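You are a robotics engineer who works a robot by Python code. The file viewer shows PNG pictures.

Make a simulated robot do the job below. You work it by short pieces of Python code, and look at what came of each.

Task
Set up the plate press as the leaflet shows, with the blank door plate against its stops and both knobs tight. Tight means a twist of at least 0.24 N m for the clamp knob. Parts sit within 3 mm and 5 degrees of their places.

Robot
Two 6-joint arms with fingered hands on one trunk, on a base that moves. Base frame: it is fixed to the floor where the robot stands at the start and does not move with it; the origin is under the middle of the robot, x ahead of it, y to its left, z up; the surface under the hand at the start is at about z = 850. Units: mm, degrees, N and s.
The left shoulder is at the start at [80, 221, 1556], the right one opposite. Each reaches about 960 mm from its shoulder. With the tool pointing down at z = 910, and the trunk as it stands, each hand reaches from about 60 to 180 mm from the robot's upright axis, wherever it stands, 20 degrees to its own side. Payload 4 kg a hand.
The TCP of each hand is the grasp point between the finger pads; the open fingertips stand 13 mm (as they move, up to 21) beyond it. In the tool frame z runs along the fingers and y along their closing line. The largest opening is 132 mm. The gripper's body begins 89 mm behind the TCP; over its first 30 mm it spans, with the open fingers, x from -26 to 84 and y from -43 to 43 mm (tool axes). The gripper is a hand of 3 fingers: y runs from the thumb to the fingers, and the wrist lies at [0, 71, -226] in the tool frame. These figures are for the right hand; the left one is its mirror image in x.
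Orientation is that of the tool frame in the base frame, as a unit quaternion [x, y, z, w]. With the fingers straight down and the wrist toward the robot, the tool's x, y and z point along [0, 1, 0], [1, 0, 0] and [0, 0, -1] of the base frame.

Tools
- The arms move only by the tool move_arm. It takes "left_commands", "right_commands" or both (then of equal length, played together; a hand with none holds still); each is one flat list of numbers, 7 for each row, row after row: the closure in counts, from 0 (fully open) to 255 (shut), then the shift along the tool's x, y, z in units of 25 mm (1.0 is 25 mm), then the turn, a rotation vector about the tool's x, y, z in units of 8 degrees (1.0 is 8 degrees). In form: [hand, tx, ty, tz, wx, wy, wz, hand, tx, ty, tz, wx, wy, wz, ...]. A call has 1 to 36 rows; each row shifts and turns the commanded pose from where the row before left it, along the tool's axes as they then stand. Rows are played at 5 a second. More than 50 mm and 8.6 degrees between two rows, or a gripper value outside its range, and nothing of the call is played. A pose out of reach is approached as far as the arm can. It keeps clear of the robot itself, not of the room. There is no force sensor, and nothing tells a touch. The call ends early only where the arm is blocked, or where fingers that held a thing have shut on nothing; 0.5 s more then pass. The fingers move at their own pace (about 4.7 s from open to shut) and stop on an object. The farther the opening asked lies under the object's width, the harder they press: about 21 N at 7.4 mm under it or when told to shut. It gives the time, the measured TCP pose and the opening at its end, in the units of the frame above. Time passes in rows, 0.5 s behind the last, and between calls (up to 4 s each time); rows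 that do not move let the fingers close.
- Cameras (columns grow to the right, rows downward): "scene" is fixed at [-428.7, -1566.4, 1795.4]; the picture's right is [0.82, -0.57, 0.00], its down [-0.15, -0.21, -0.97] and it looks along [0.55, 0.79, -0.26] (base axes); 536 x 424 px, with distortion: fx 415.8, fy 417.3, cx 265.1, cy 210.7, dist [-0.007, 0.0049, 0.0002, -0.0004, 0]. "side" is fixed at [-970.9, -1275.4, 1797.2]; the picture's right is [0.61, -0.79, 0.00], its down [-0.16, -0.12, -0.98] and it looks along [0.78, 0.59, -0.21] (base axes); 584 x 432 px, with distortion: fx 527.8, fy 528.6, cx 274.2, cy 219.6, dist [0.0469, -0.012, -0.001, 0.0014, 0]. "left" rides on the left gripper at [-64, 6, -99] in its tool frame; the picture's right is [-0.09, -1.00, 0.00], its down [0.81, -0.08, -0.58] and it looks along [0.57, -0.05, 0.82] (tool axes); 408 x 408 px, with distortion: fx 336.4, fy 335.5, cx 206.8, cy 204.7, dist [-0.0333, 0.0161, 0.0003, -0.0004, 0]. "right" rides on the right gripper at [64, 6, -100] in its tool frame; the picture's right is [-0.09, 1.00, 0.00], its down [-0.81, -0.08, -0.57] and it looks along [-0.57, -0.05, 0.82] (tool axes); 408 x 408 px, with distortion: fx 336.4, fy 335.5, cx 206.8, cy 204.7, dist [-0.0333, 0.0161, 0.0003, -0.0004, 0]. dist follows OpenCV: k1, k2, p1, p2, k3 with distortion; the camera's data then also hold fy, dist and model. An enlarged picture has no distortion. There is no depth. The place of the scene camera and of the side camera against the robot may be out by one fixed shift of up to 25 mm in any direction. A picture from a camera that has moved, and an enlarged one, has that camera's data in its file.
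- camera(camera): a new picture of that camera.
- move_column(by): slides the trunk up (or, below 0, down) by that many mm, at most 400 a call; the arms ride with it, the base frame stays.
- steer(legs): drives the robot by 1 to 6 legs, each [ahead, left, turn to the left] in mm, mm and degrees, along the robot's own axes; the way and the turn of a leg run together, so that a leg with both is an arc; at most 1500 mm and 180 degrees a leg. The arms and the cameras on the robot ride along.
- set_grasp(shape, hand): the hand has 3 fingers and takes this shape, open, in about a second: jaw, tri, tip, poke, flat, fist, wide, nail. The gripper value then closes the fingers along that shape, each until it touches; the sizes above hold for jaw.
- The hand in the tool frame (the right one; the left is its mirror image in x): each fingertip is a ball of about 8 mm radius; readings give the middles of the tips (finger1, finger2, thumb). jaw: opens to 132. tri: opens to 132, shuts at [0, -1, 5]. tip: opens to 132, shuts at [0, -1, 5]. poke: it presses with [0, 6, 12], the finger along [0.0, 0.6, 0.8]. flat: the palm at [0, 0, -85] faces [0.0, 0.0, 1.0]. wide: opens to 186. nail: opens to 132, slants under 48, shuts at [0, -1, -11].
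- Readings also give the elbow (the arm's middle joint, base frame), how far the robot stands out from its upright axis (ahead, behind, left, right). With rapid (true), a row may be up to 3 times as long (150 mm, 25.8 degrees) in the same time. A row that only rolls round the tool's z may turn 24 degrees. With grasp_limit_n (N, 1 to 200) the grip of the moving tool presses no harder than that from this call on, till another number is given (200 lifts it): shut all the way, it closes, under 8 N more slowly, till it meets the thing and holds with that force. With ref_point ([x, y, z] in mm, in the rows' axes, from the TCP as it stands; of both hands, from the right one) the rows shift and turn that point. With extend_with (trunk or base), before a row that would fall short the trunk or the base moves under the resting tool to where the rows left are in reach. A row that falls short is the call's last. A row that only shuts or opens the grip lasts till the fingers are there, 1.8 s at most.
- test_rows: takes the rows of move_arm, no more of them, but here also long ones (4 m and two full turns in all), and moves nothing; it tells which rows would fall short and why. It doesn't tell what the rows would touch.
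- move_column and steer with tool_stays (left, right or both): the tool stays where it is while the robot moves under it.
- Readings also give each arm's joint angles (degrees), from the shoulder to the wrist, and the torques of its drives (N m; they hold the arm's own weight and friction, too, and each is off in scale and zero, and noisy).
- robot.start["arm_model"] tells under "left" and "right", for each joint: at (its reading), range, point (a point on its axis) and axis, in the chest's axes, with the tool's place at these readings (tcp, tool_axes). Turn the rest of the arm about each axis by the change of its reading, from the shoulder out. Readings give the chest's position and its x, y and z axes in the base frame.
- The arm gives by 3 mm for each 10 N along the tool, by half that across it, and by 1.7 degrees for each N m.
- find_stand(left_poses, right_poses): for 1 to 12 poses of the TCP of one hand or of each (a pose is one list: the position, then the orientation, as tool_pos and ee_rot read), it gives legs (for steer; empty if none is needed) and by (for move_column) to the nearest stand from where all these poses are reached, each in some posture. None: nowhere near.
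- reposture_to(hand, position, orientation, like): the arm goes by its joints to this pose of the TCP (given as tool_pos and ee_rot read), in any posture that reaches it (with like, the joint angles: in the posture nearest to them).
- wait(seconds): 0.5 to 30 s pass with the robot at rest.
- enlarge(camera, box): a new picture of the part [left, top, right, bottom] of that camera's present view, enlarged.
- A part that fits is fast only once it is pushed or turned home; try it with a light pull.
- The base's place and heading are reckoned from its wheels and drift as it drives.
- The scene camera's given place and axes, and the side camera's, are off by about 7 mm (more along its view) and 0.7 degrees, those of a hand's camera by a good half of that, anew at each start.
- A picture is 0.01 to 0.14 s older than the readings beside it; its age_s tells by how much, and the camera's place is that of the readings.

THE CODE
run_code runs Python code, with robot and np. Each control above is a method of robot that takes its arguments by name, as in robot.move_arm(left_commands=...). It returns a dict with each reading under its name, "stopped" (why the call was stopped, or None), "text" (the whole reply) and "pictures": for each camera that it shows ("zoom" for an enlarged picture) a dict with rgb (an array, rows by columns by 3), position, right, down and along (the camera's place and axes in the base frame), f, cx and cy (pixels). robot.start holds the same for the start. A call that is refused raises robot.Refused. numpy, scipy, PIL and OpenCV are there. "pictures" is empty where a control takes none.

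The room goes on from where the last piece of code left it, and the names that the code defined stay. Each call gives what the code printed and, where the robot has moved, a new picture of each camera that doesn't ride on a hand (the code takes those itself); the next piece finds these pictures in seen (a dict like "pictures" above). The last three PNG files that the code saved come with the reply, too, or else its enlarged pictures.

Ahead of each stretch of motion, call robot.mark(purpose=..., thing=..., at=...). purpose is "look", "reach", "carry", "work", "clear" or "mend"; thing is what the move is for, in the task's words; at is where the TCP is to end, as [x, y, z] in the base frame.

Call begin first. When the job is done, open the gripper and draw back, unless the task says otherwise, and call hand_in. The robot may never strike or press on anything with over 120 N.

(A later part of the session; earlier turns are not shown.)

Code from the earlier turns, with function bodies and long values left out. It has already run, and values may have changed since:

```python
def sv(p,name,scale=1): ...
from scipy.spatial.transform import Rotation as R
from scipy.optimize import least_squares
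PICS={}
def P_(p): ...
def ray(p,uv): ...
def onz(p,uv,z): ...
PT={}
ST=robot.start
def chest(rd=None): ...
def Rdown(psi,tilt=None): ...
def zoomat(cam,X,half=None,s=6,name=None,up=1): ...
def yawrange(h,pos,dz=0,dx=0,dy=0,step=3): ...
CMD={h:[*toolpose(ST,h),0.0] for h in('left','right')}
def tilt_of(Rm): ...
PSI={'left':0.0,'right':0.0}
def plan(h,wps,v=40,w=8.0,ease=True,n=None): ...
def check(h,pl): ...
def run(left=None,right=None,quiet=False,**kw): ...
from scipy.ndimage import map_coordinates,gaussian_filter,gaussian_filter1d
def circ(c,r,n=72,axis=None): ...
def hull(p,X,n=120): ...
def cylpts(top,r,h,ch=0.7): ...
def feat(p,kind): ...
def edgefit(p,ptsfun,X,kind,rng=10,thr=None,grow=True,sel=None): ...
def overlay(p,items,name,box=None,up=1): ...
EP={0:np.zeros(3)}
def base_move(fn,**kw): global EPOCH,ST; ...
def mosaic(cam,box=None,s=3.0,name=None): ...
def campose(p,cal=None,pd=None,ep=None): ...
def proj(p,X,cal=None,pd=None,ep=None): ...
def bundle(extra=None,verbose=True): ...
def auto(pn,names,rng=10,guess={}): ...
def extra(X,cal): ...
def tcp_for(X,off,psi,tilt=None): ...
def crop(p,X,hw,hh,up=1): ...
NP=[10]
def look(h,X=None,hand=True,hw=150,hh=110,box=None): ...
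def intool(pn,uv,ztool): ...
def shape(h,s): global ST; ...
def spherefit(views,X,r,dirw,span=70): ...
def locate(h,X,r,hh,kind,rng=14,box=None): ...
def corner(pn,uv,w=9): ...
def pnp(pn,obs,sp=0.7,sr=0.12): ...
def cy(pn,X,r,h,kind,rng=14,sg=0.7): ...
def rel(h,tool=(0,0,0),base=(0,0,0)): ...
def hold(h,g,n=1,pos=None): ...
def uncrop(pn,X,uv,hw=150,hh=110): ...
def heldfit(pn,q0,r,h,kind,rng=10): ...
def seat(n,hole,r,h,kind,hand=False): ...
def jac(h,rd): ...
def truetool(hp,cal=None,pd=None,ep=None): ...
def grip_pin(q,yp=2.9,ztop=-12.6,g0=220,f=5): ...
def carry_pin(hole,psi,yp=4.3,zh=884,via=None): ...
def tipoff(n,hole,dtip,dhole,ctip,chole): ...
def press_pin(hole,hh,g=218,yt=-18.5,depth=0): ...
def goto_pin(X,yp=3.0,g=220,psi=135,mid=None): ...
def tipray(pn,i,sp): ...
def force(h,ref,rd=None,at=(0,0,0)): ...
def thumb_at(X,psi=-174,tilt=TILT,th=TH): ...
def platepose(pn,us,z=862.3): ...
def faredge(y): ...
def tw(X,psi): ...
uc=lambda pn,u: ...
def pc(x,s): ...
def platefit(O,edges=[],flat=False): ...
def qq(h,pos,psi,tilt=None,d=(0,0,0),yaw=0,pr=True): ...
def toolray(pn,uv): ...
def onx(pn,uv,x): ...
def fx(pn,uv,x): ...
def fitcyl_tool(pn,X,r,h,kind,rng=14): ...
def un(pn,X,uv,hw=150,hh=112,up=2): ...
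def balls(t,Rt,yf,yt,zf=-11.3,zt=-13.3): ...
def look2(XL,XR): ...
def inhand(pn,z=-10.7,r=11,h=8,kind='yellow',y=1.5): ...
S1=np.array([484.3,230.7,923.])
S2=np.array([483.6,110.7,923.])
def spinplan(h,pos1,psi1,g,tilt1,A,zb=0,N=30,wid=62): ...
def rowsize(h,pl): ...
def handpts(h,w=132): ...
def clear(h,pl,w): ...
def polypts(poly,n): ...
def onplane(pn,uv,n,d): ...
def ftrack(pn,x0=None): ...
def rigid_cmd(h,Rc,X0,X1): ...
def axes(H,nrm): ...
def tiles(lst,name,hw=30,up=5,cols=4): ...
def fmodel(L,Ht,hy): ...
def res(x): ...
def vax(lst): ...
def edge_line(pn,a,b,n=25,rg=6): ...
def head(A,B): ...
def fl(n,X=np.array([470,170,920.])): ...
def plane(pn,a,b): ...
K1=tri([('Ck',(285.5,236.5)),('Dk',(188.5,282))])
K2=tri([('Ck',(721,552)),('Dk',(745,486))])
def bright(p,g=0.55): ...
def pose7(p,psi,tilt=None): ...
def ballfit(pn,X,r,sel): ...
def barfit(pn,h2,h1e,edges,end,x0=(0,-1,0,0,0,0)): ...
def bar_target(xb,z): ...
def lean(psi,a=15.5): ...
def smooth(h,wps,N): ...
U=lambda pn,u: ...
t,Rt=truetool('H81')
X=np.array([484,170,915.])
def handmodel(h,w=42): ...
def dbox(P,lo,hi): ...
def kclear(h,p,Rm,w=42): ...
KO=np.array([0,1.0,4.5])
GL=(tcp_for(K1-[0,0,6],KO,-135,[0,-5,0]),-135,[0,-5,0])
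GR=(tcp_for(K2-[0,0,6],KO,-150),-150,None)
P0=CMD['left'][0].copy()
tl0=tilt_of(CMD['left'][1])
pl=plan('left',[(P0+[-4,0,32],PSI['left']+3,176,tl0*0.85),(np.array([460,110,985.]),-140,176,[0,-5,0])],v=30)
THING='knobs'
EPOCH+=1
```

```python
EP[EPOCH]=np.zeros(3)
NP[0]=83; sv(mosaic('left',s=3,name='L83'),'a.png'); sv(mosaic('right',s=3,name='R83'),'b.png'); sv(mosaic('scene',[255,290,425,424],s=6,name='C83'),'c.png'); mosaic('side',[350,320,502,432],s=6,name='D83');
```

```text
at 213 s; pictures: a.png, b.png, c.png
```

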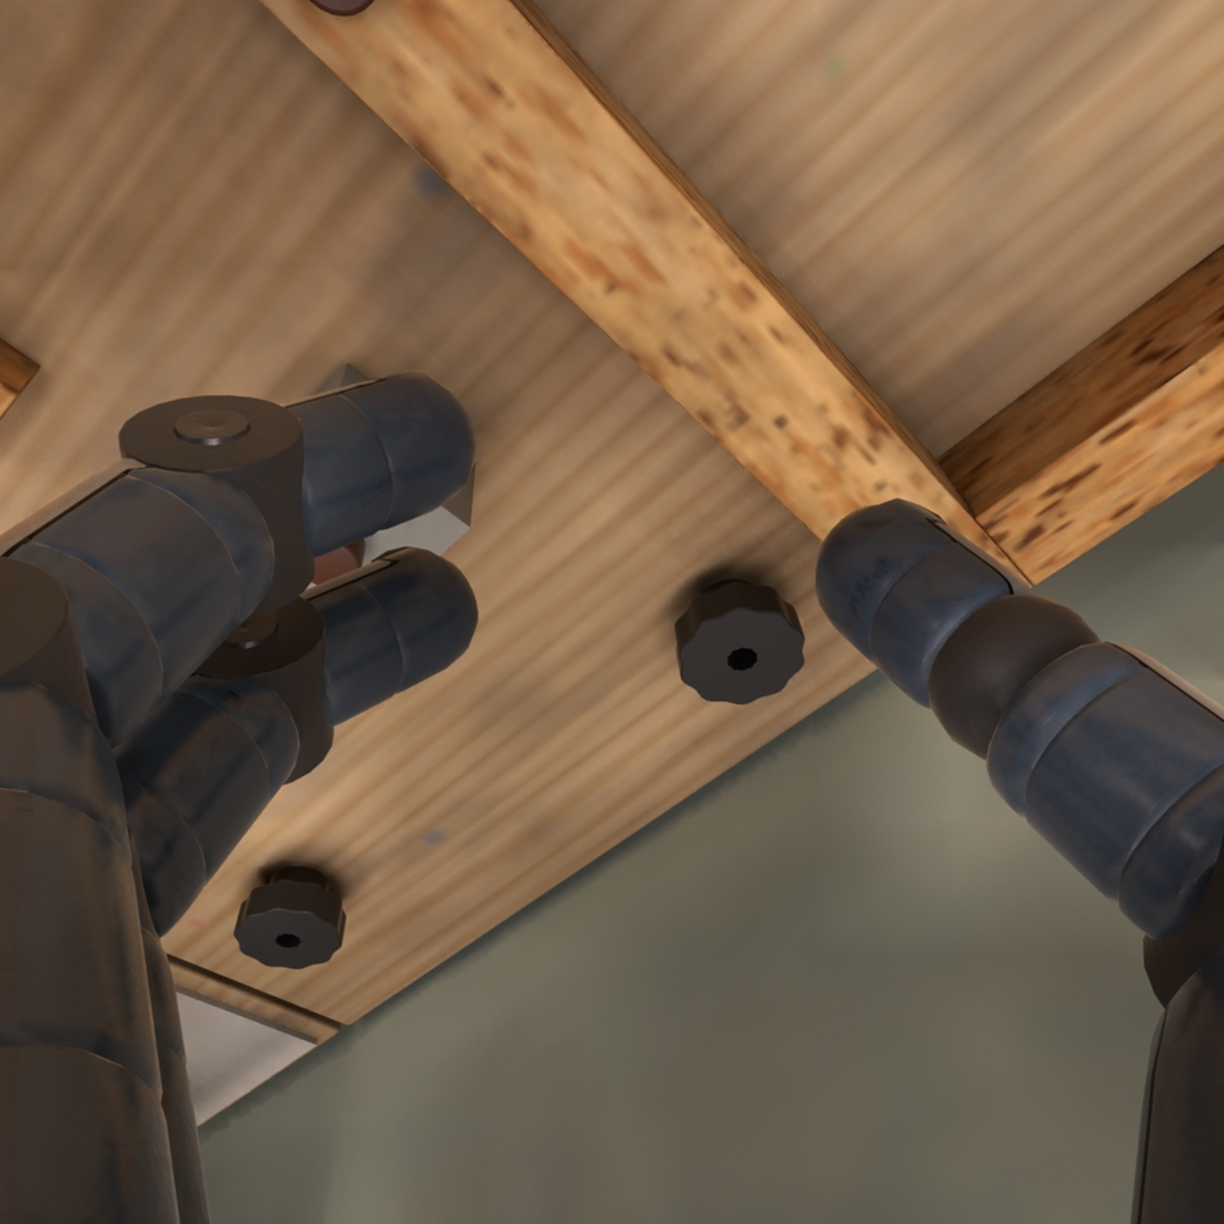

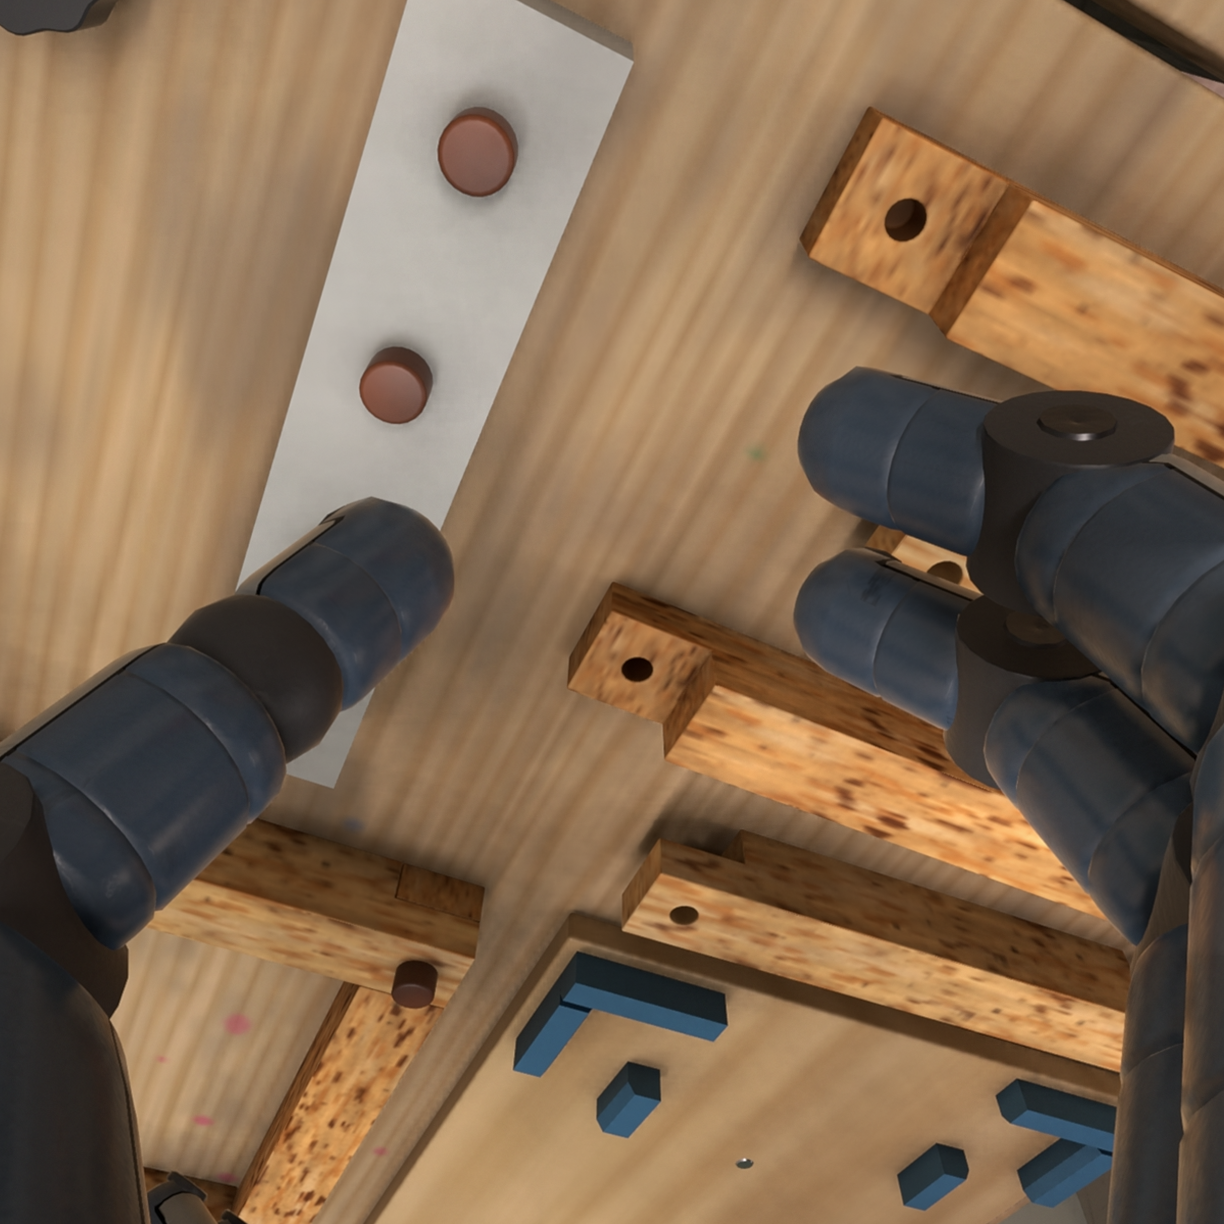

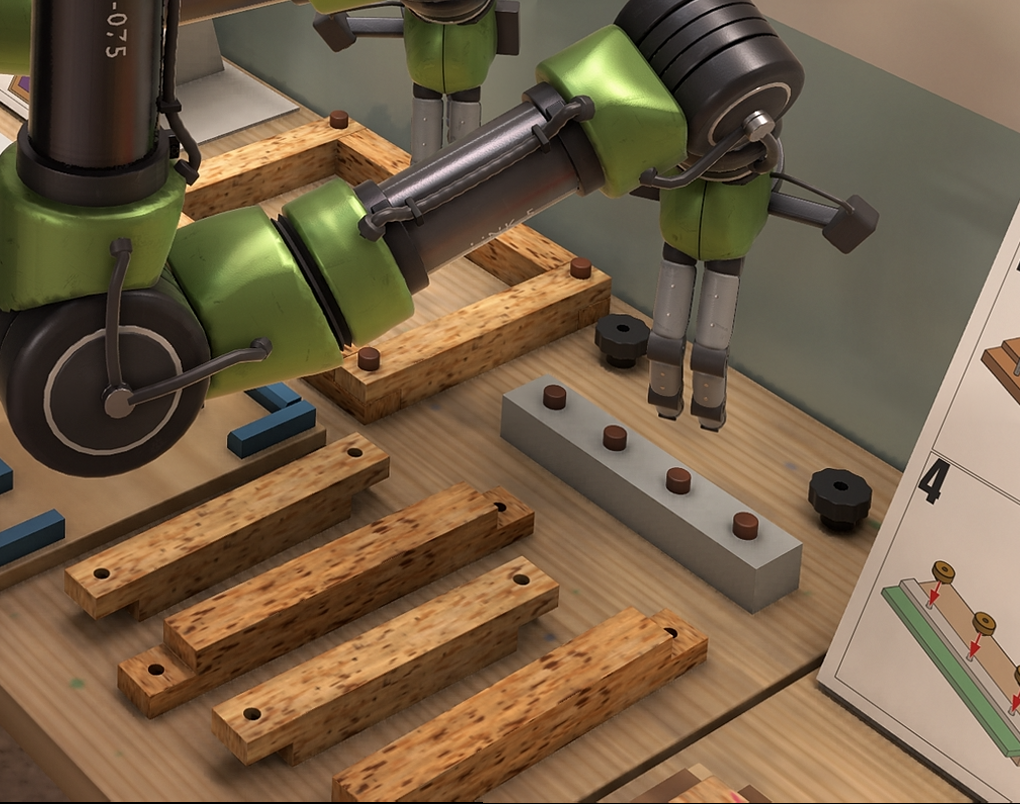

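```python
def fit_ep(obs):
    def res(e):
        ep=dict(EP); ep[EPOCH]=e[:3]+1e-9; return np.r_[np.concatenate([(proj(pn,X,None,np.r_[e[3:6] if PICS[pn]['cam']=='left' else e[6:9],0,0,0],ep)-u)/2 for pn,X,u in obs]),e[3:]/1.0]
    s=least_squares(res,np.zeros(9),loss='soft_l1'); EP[EPOCH]=s.x[:3]; print('EP',s.x,'res',s.fun[:-6]*2)
def toR(X):
    e=EP[EPOCH]; return R.from_euler('z',-e[2],degrees=True).apply(np.array(X,float)-[e[0],e[1],0])
fit_ep([('L83',K1,(742,659)),('L83',K2,(288,940.5)),('L83',PT['g2'],(470,527)),('R83',PT['g3'],(633,61)),('R83',PT['g1'],(334,788)),('R83',PT['o1'],(684,915)),('R83',PT['o2'],(637,669)),('R83',np.array([602.25,-798.05,887.4]),(477,156))])
print(toR(K1)-K1,toR(K2)-K2); print('wall',onz('L83',(876,670),850.3),onz('L83',(352,1024),850.3),'frame',onz('L83',(818,538),879.8),onz('L83',(262,0),879.8),onz('L83',(1035,586),879.8))
for pn,h in(('L83','left'),('R83','right')): print(toR(truetool(pn)[0])-CMD[h][0])
```

```text
EP [-0.3  -5.6  -0.22  0.06 -0.2   0.47  0.13  0.19 -0.14] res [ 0.06  0.19  1.58 -1.22 -0.93  0.38  1.25  1.22 -0.09 -1.19 -0.53  0.78  1.16  0.45 -1.67 -1.1 ]
[ 2.6  8.3 -0. ] [ 3.31  8.23 -0.  ]
wall [ 762.17 -594.7   850.3 ] [ 760.54 -865.13  850.3 ] frame [ 686.75 -568.42  879.8 ] [ 528.56 -565.73  879.8 ] [ 741.12 -538.69  879.8 ]
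[ 0.6  -0.31 -0.22]
[ 0.27 -0.59  0.86]
at 213 s; pictures: none, as the robot has not moved
```

```python
TL=toR(GL[0]+[-4,0,26])-[0.6,-0.3,-0.2]; TR=toR(GR[0]+[-2,0,26])-[0.3,-0.6,0.9]
pl=plan('left',[(TL+[-22,12,36],-135,176,[0,-5,0]),(TL,-134.8,176,[0,-5,0])],v=24)
pr=plan('right',[(TR+[-24,3,38],-150,176,[0,0,0]),(TR,-149.8,176,[0,0,0])],n=len(pl))
check('left',pl); check('right',pr)
run(left=pl,right=pr); look2(K1+[0,0,10],K2+[0,0,10])
```

```text
left rows 9 margins [16 17 19 21 23 26 29 32 33] q end [-42.73  31.85   0.    53.03 -43.68 -81.92 -85.83]
every row is in reach
right rows 9 margins [25 28 32 34 36 38 39 41 41] q end [ 15.94   6.71   0.    90.54  29.25 -69.66 130.69]
every row is in reach
left t 214.9 pos [ 706.9 -597.1  899.7] err [0.82 2.98 1.15] psi -134.86 tilt [-0.2 -5. ] w 42.5 tips [[-11.4, 28.9, 5.1], [11.7, 28.7, 4.6], [-0.6, -30.6, 4.3]] 
   q [-42.8, 30.8, 0.0, 55.4, -43.8, -82.7, -86.5] tau [-1.87, 14.41, 1.76, 4.61, -0.61, -0.08, -0.2] chest [144.2, -488.8, 1486.6]
right t 214.9 pos [ 690.2 -786.8  898.9] err [-1.18  1.48  1.82] psi -149.75 tilt [-0.04  0.16] w 41.7 tips [[12.3, 27.5, 5.3], [-12.1, 28.3, 5.3], [0.5, -28.8, 3.8]] 
   q [16.1, 6.0, 0.0, 91.9, 29.4, -70.2, 130.7] tau [-0.42, 12.66, -0.41, 7.23, 0.29, 0.23, -0.12] chest [144.2, -488.8, 1486.6]
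  >> left joints allow a turn about the tool's z of: [70.0, -50.0]
  >> right joints allow a turn about the tool's z of: [30.0, -80.0]
pictures 84
at 215 s; pictures: scene, side, a.png, b.png, c.png
```

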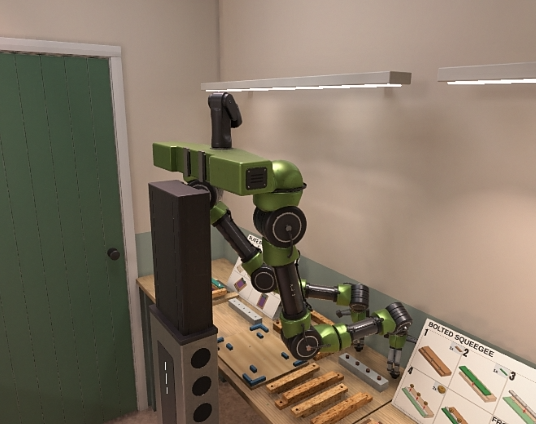

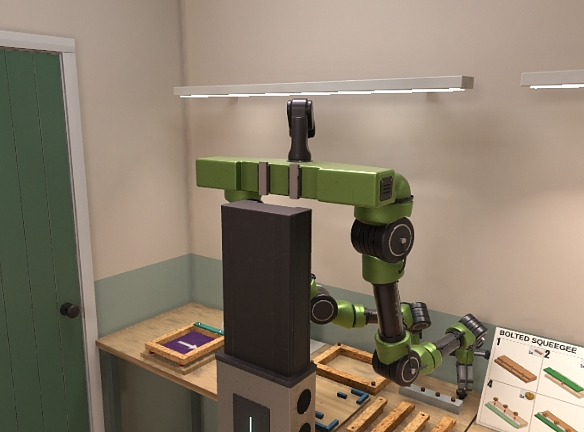

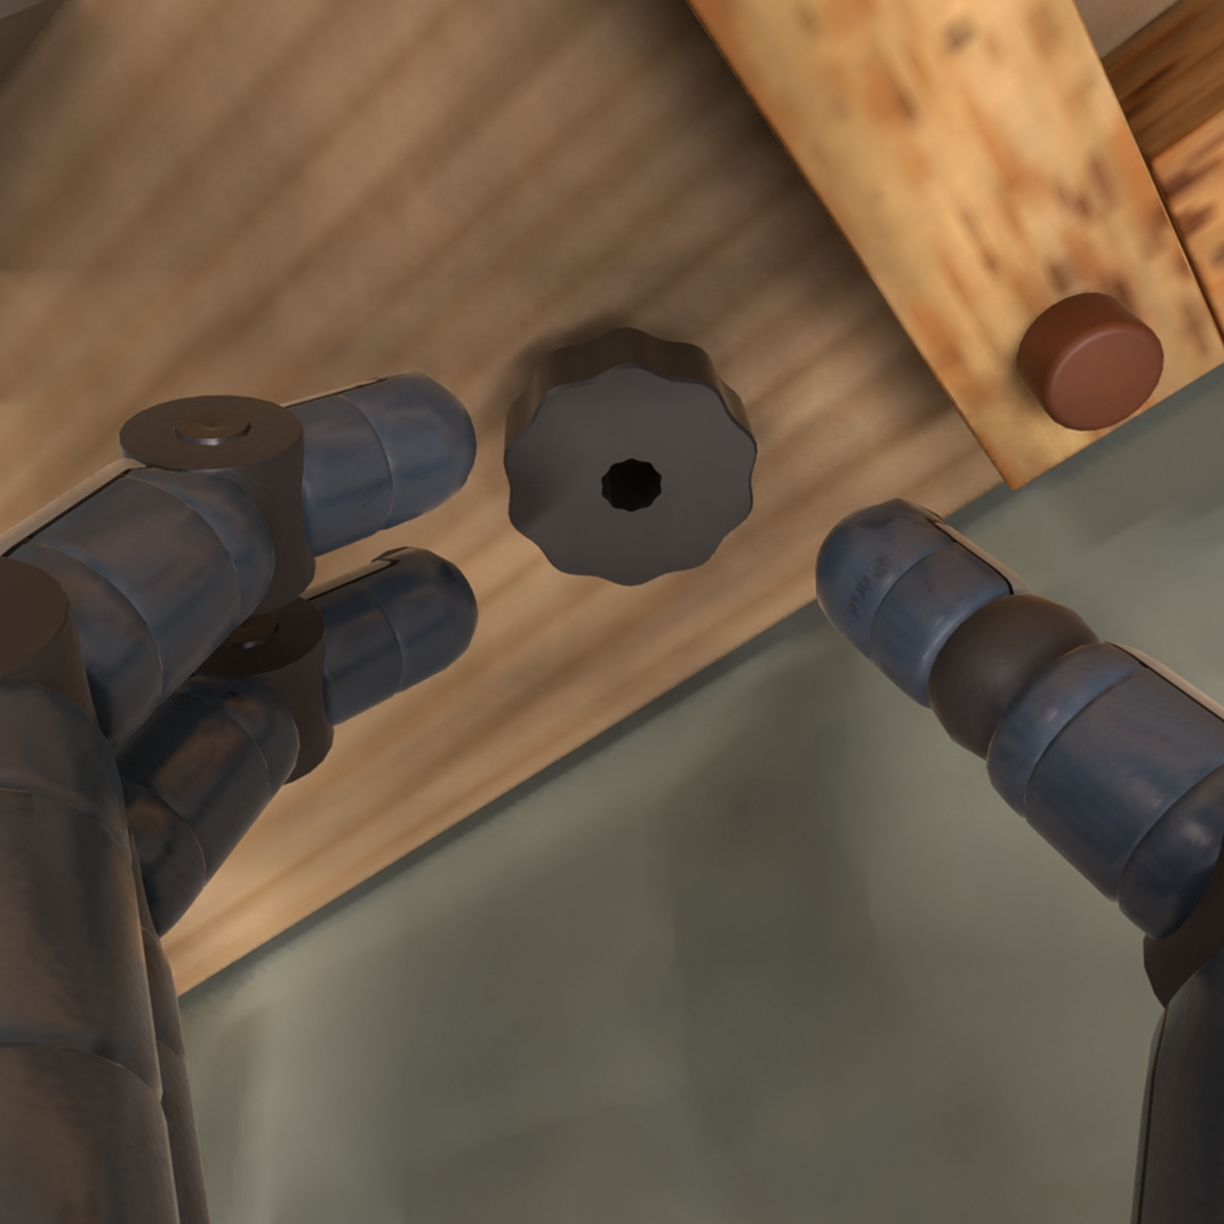

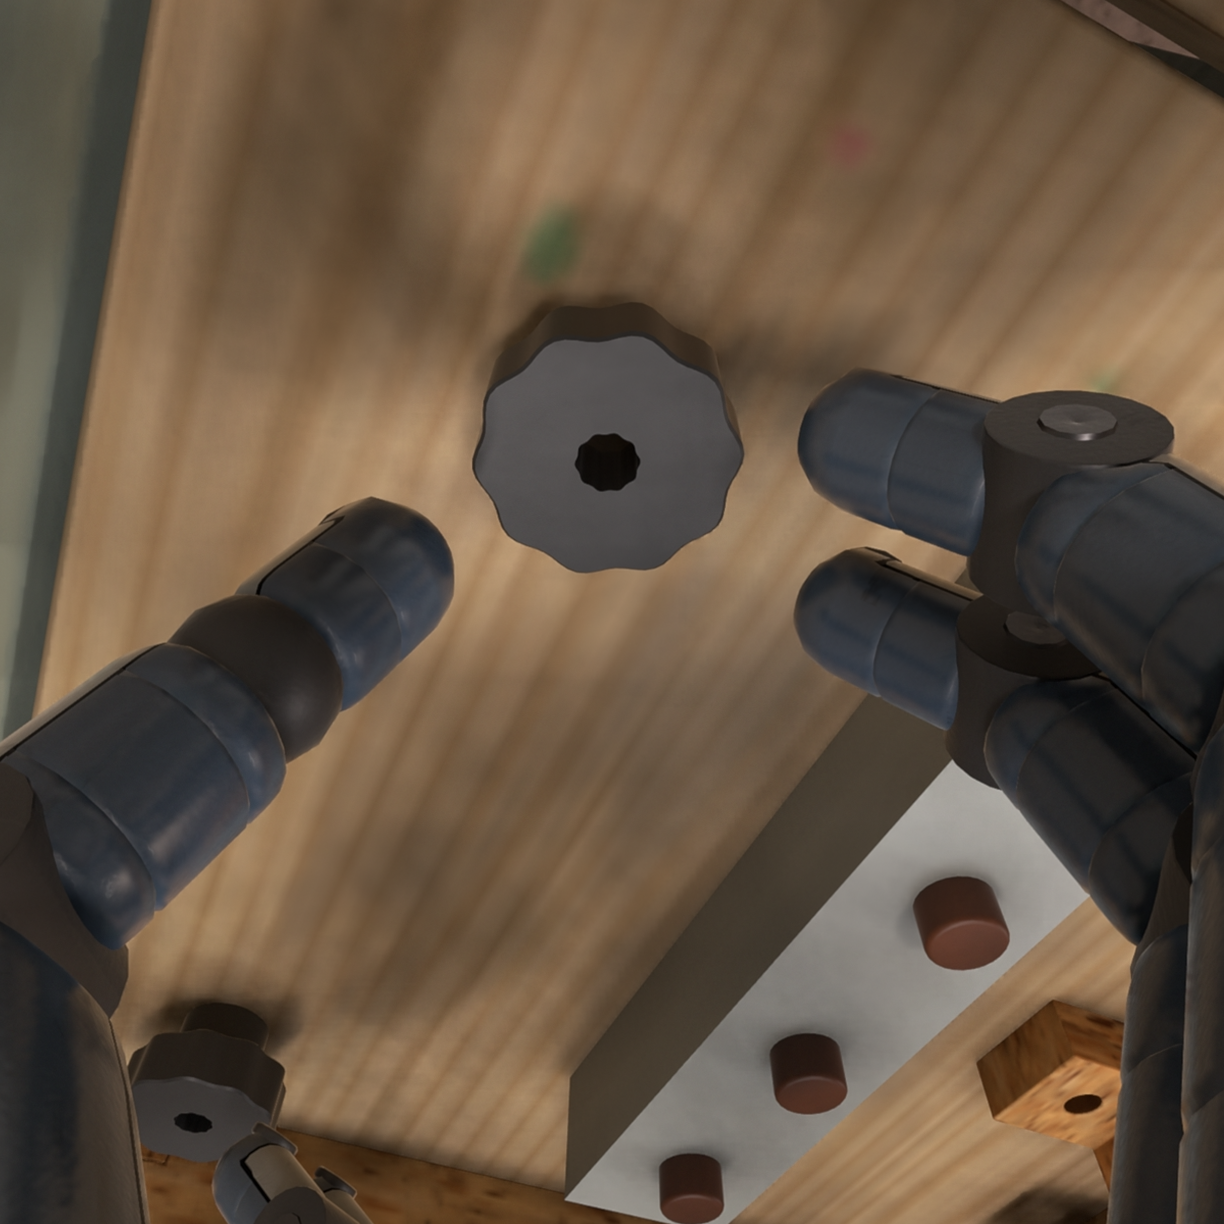

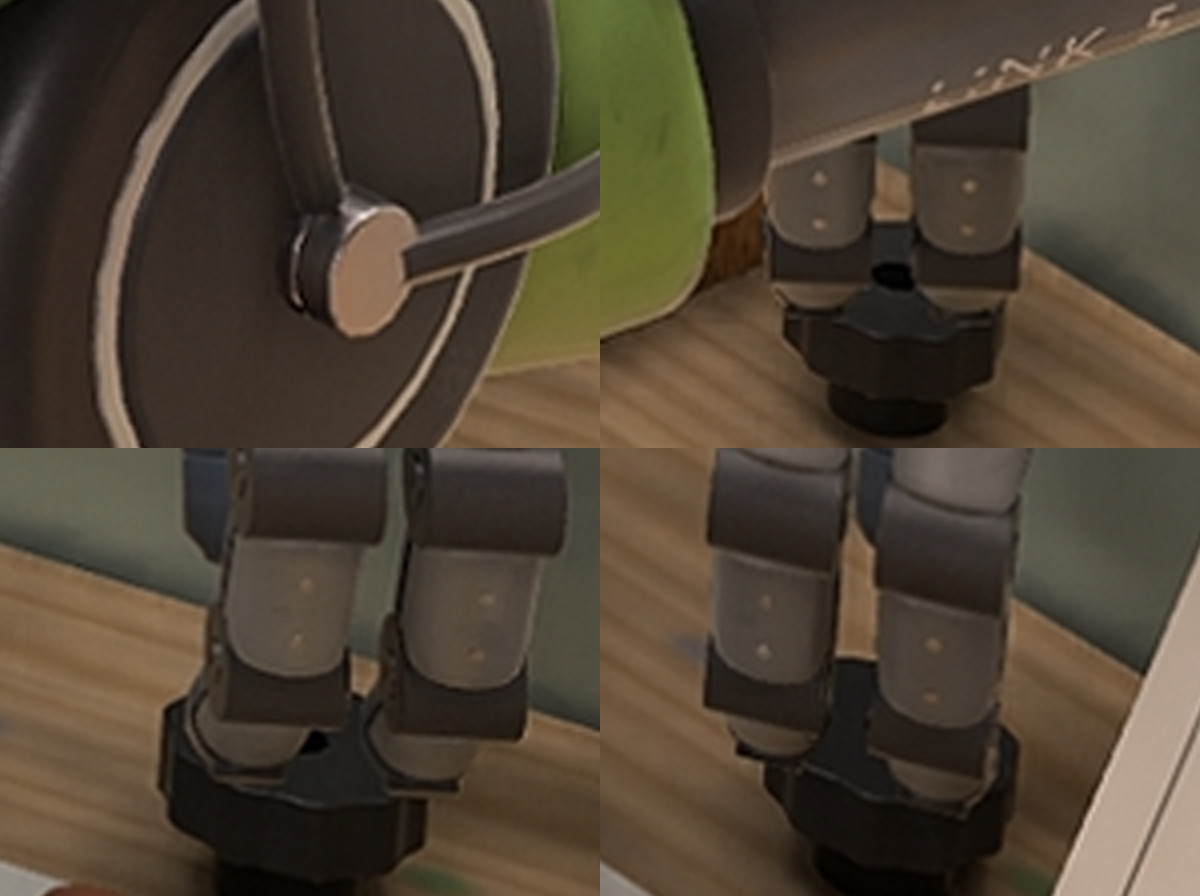

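```python
def lobes(a,ph,r0=17.2,r1=0.65): return (r0+r1*np.cos(10*(a-np.radians(ph))))[:,None]*np.c_[np.cos(a),np.sin(a),0*a]
def knobfit(pn,uv,z0,tilt=None,free=False,show=None,r0=17.2,quiet=False,mask=None):
    """top face of a knob in tool axes: centre, tilt (deg about tool x,y), lobe phase"""
    p=PICS[pn]; t,Rt=truetool(pn); o,d=toolray(pn,uv); c=o+d*(z0-o[2])/d[2]
    g=gaussian_filter(np.sqrt(p['rgb'].astype(float)),(1,1,0)); a=np.linspace(0,2*np.pi,200,endpoint=False); ah=a[::5]
    if tilt is None: up=Rt.T@[0,0,-1.]; tilt=np.degrees([-up[1],up[0]])
    def pts(x):
        M=np.r_[lobes(a,x[5],r0)+[0,0,0.3],lobes(ah,x[5],4.1,0.15)]
        return proj(p,(R.from_rotvec(np.radians([x[3],x[4],0])).apply(M)+x[:3])@Rt.T+t)
    def prof(x,rg):
        V=pts(x); T=np.r_[np.roll(V[:200],-1,0)-np.roll(V[:200],1,0),np.roll(V[200:],-1,0)-np.roll(V[200:],1,0)]; N=np.c_[T[:,1],-T[:,0]]; N/=np.linalg.norm(N,axis=1)[:,None]
        s=np.arange(-rg,rg+.01,.25); P=V[:,None]+s[None,:,None]*N[:,None]
        I=np.stack([map_coordinates(g[...,k],[P[...,1],P[...,0]],order=1,mode='nearest') for k in range(3)],-1); return V,N,s,np.linalg.norm(np.gradient(I,axis=1),axis=-1)
    best=max(((np.sqrt(prof(np.r_[o+d*(z-o[2])/d[2],tilt,ph],0.5)[3][:200]).mean(),ph,z) for ph in range(0,36,2) for z in z0+np.arange(-4,4.1,1)))
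    x=np.r_[o+d*(best[2]-o[2])/d[2],tilt,best[1]]
    for rg in(4,3,2.5):
        V,N,s,G=prof(x,rg); E=V+N*s[G.argmax(1)][:,None]; w=np.r_[np.ones(200),np.full(40,1.5)]*((G.argmax(1)>0)&(G.argmax(1)<len(s)-1))
        sol=least_squares(lambda x:np.r_[((pts(x)-E)*N).sum(1)*w,(x[3:5]-tilt)*(0.1 if free else 30)],x,loss='cauchy',f_scale=0.7); x=sol.x
    if not quiet: print(pn,'knob in tool',x,'inl',int(((np.abs(sol.fun[:240])<0.8)&(w>0)).sum()),'base',t+Rt@x[:3])
    if show: u=np.array(uv); overlay(pn,[pts(x)],show,box=[u[0]-200,u[1]-220,u[0]+200,u[1]+180],up=3)
    return x
kL=knobfit('L84',(632,485),25,show='a.png'); kR=knobfit('R84',(607,462),24.5,show='b.png')
for pn,u in(('L84',(632,485)),('R84',(607,462))):
    t,Rt=truetool(pn); X=onz(pn,u,874); print(pn,'t',t,'X',X,'tool',(X-t)@Rt)
print('frame corner',onz('L84',(1013,491),879.8),'wall',onz('L84',(815,603),850.3),'pin',onz('R84',(964,936),887.8))
```

```text
L84 knob in tool [ 1.05  1.08 23.32 -3.52 -3.67 29.87] inl 205 base [ 704.89 -608.62  875.8 ]
R84 knob in tool [ 2.76 -1.13 23.14  0.13  0.2  20.15] inl 169 base [ 690.   -796.9   875.13]
L84 t [ 702.83 -607.06  899.03] X [ 706.04 -609.19  874.  ] tool [ 2.16  0.78 25.22]
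R84 t [ 687.72 -795.12  898.28] X [ 689.79 -796.4   874.  ] tool [ 2.23 -1.21 24.27]
frame corner [ 738.67 -568.79  879.8 ] wall [ 761.13 -608.02  850.3 ] pin [ 603.14 -748.07  887.8 ]
at 215 s; pictures: a.png, b.png
```

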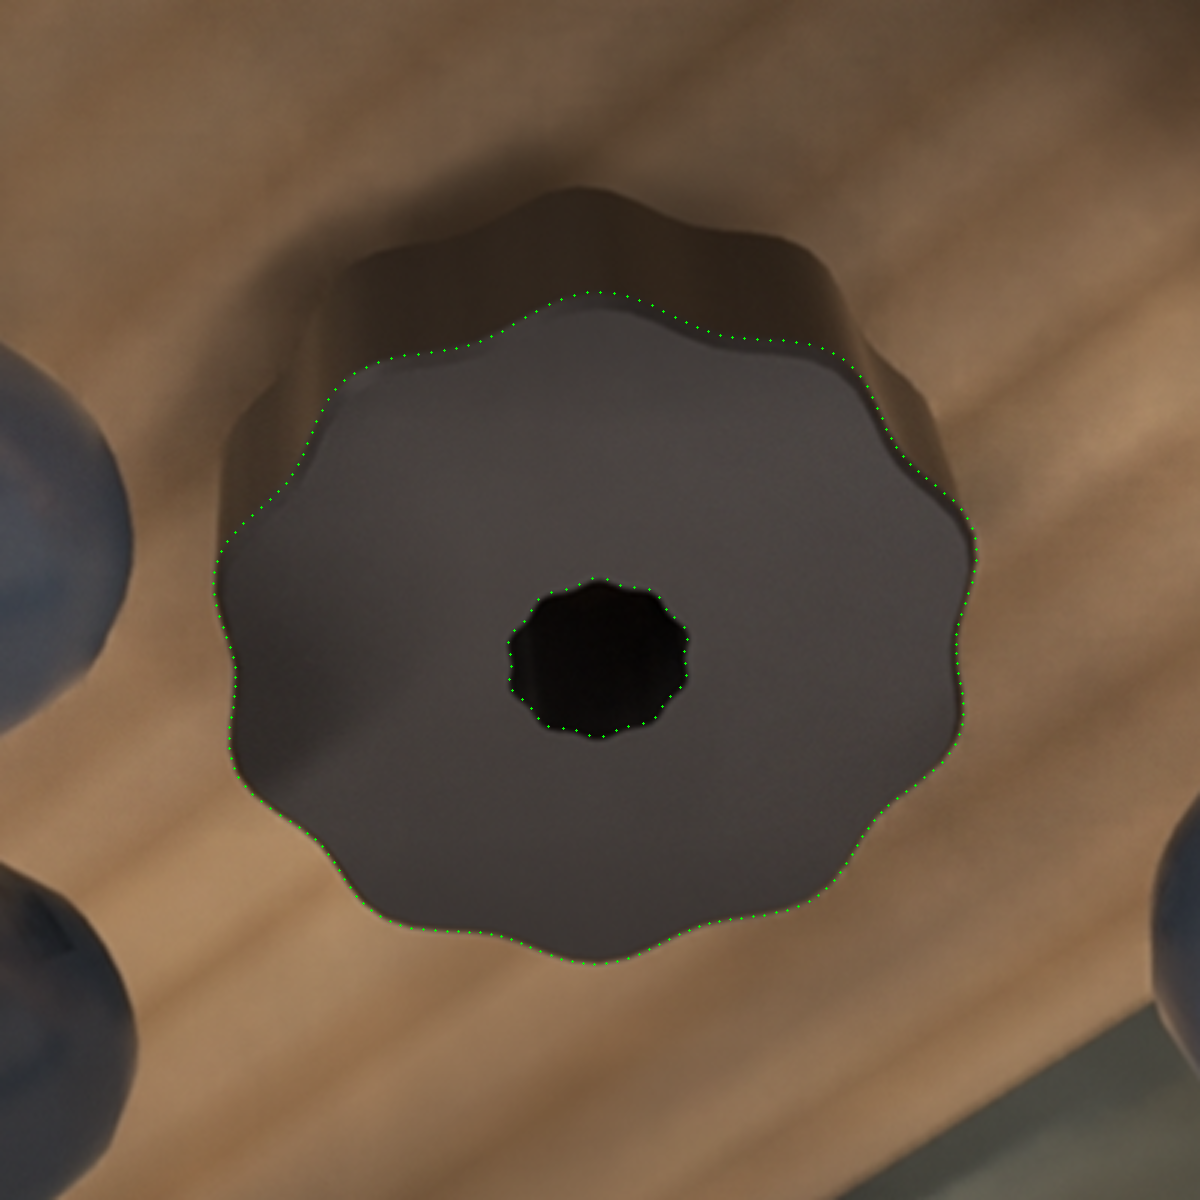

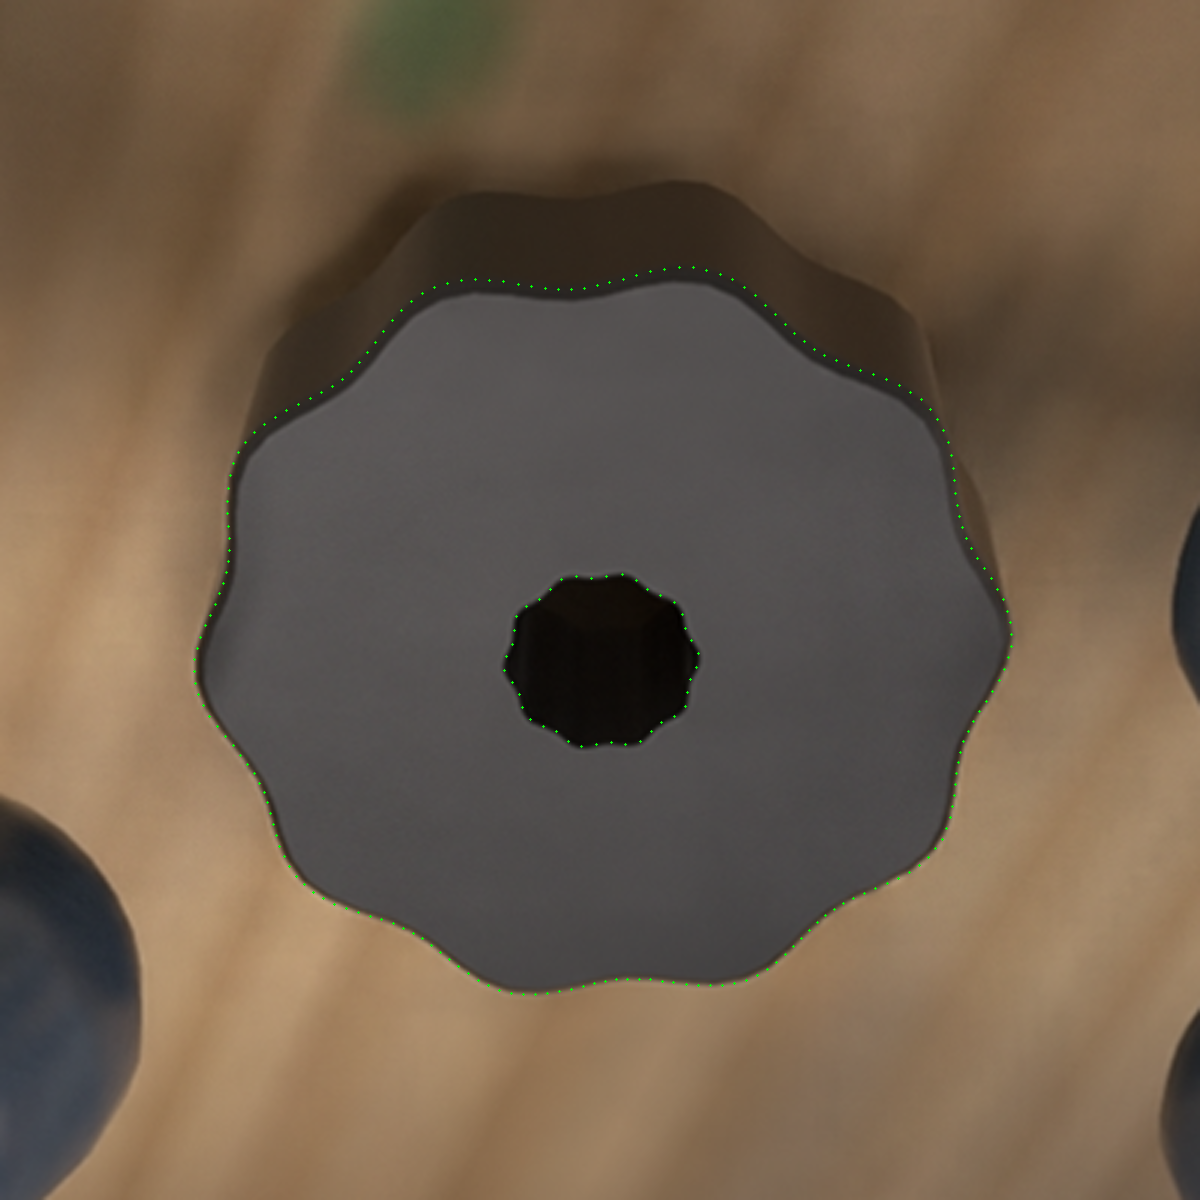

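```python
knobfit.__defaults__=(None,False,None,17.35,False,None)
ref=ST; pls={}
for h,d in(('left',np.array([1.3,0.6,26.1])),('right',np.array([2.2,-2.2,25.7]))):
    P0=CMD[h][0].copy(); B=rel(h,d)
    pls[h]=sum([hold(h,176,1,np.r_[P0[:2]+(B-P0)[:2]*f,B[2]+z]) for f,z in((0.6,20),(1,12),(1,4),(1,0),(1,0))],[])+hold(h,255,3,B)
run(**pls,grasp_limit_n=14); print(force('left',ref),force('right',ref))
look2(K1+[0,0,0],K2+[0,0,0])
```

```text
left t 217.8 pos [ 709.8 -600.2  873. ] err [0.94 1.22 0.41] psi -134.86 tilt [-0.2 -5. ] w 30.9 tips [[-11.8, 22.9, 4.1], [12.0, 21.1, 4.7], [-0.4, -22.2, 2.6]] 
   q [-42.8, 33.1, 0.0, 46.9, -44.5, -78.3, -82.2] tau [-2.37, 15.22, 1.37, 5.11, -0.63, -0.18, -0.14] chest [144.2, -488.8, 1486.6]
right t 217.8 pos [ 693.4 -788.9  872.8] err [-0.99  0.17  1.42] psi -149.75 tilt [-0.04  0.16] w 29.8 tips [[12.6, 21.7, 5.1], [-11.6, 21.5, 5.8], [-0.1, -21.7, 3.2]] 
   q [16.1, 6.6, 0.0, 86.9, 30.2, -66.4, 128.4] tau [0.02, 12.43, -0.48, 7.44, 0.26, 0.17, -0.08] chest [144.2, -488.8, 1486.6]
  >> left joints allow a turn about the tool's z of: [70.0, -30.0]
  >> right joints allow a turn about the tool's z of: [30.0, -90.0]
[ 0.55  0.37 -1.77] [ 0.77  0.24 -1.05]
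pictures 85
at 218 s; pictures: scene, side, a.png, b.png, c.png
```

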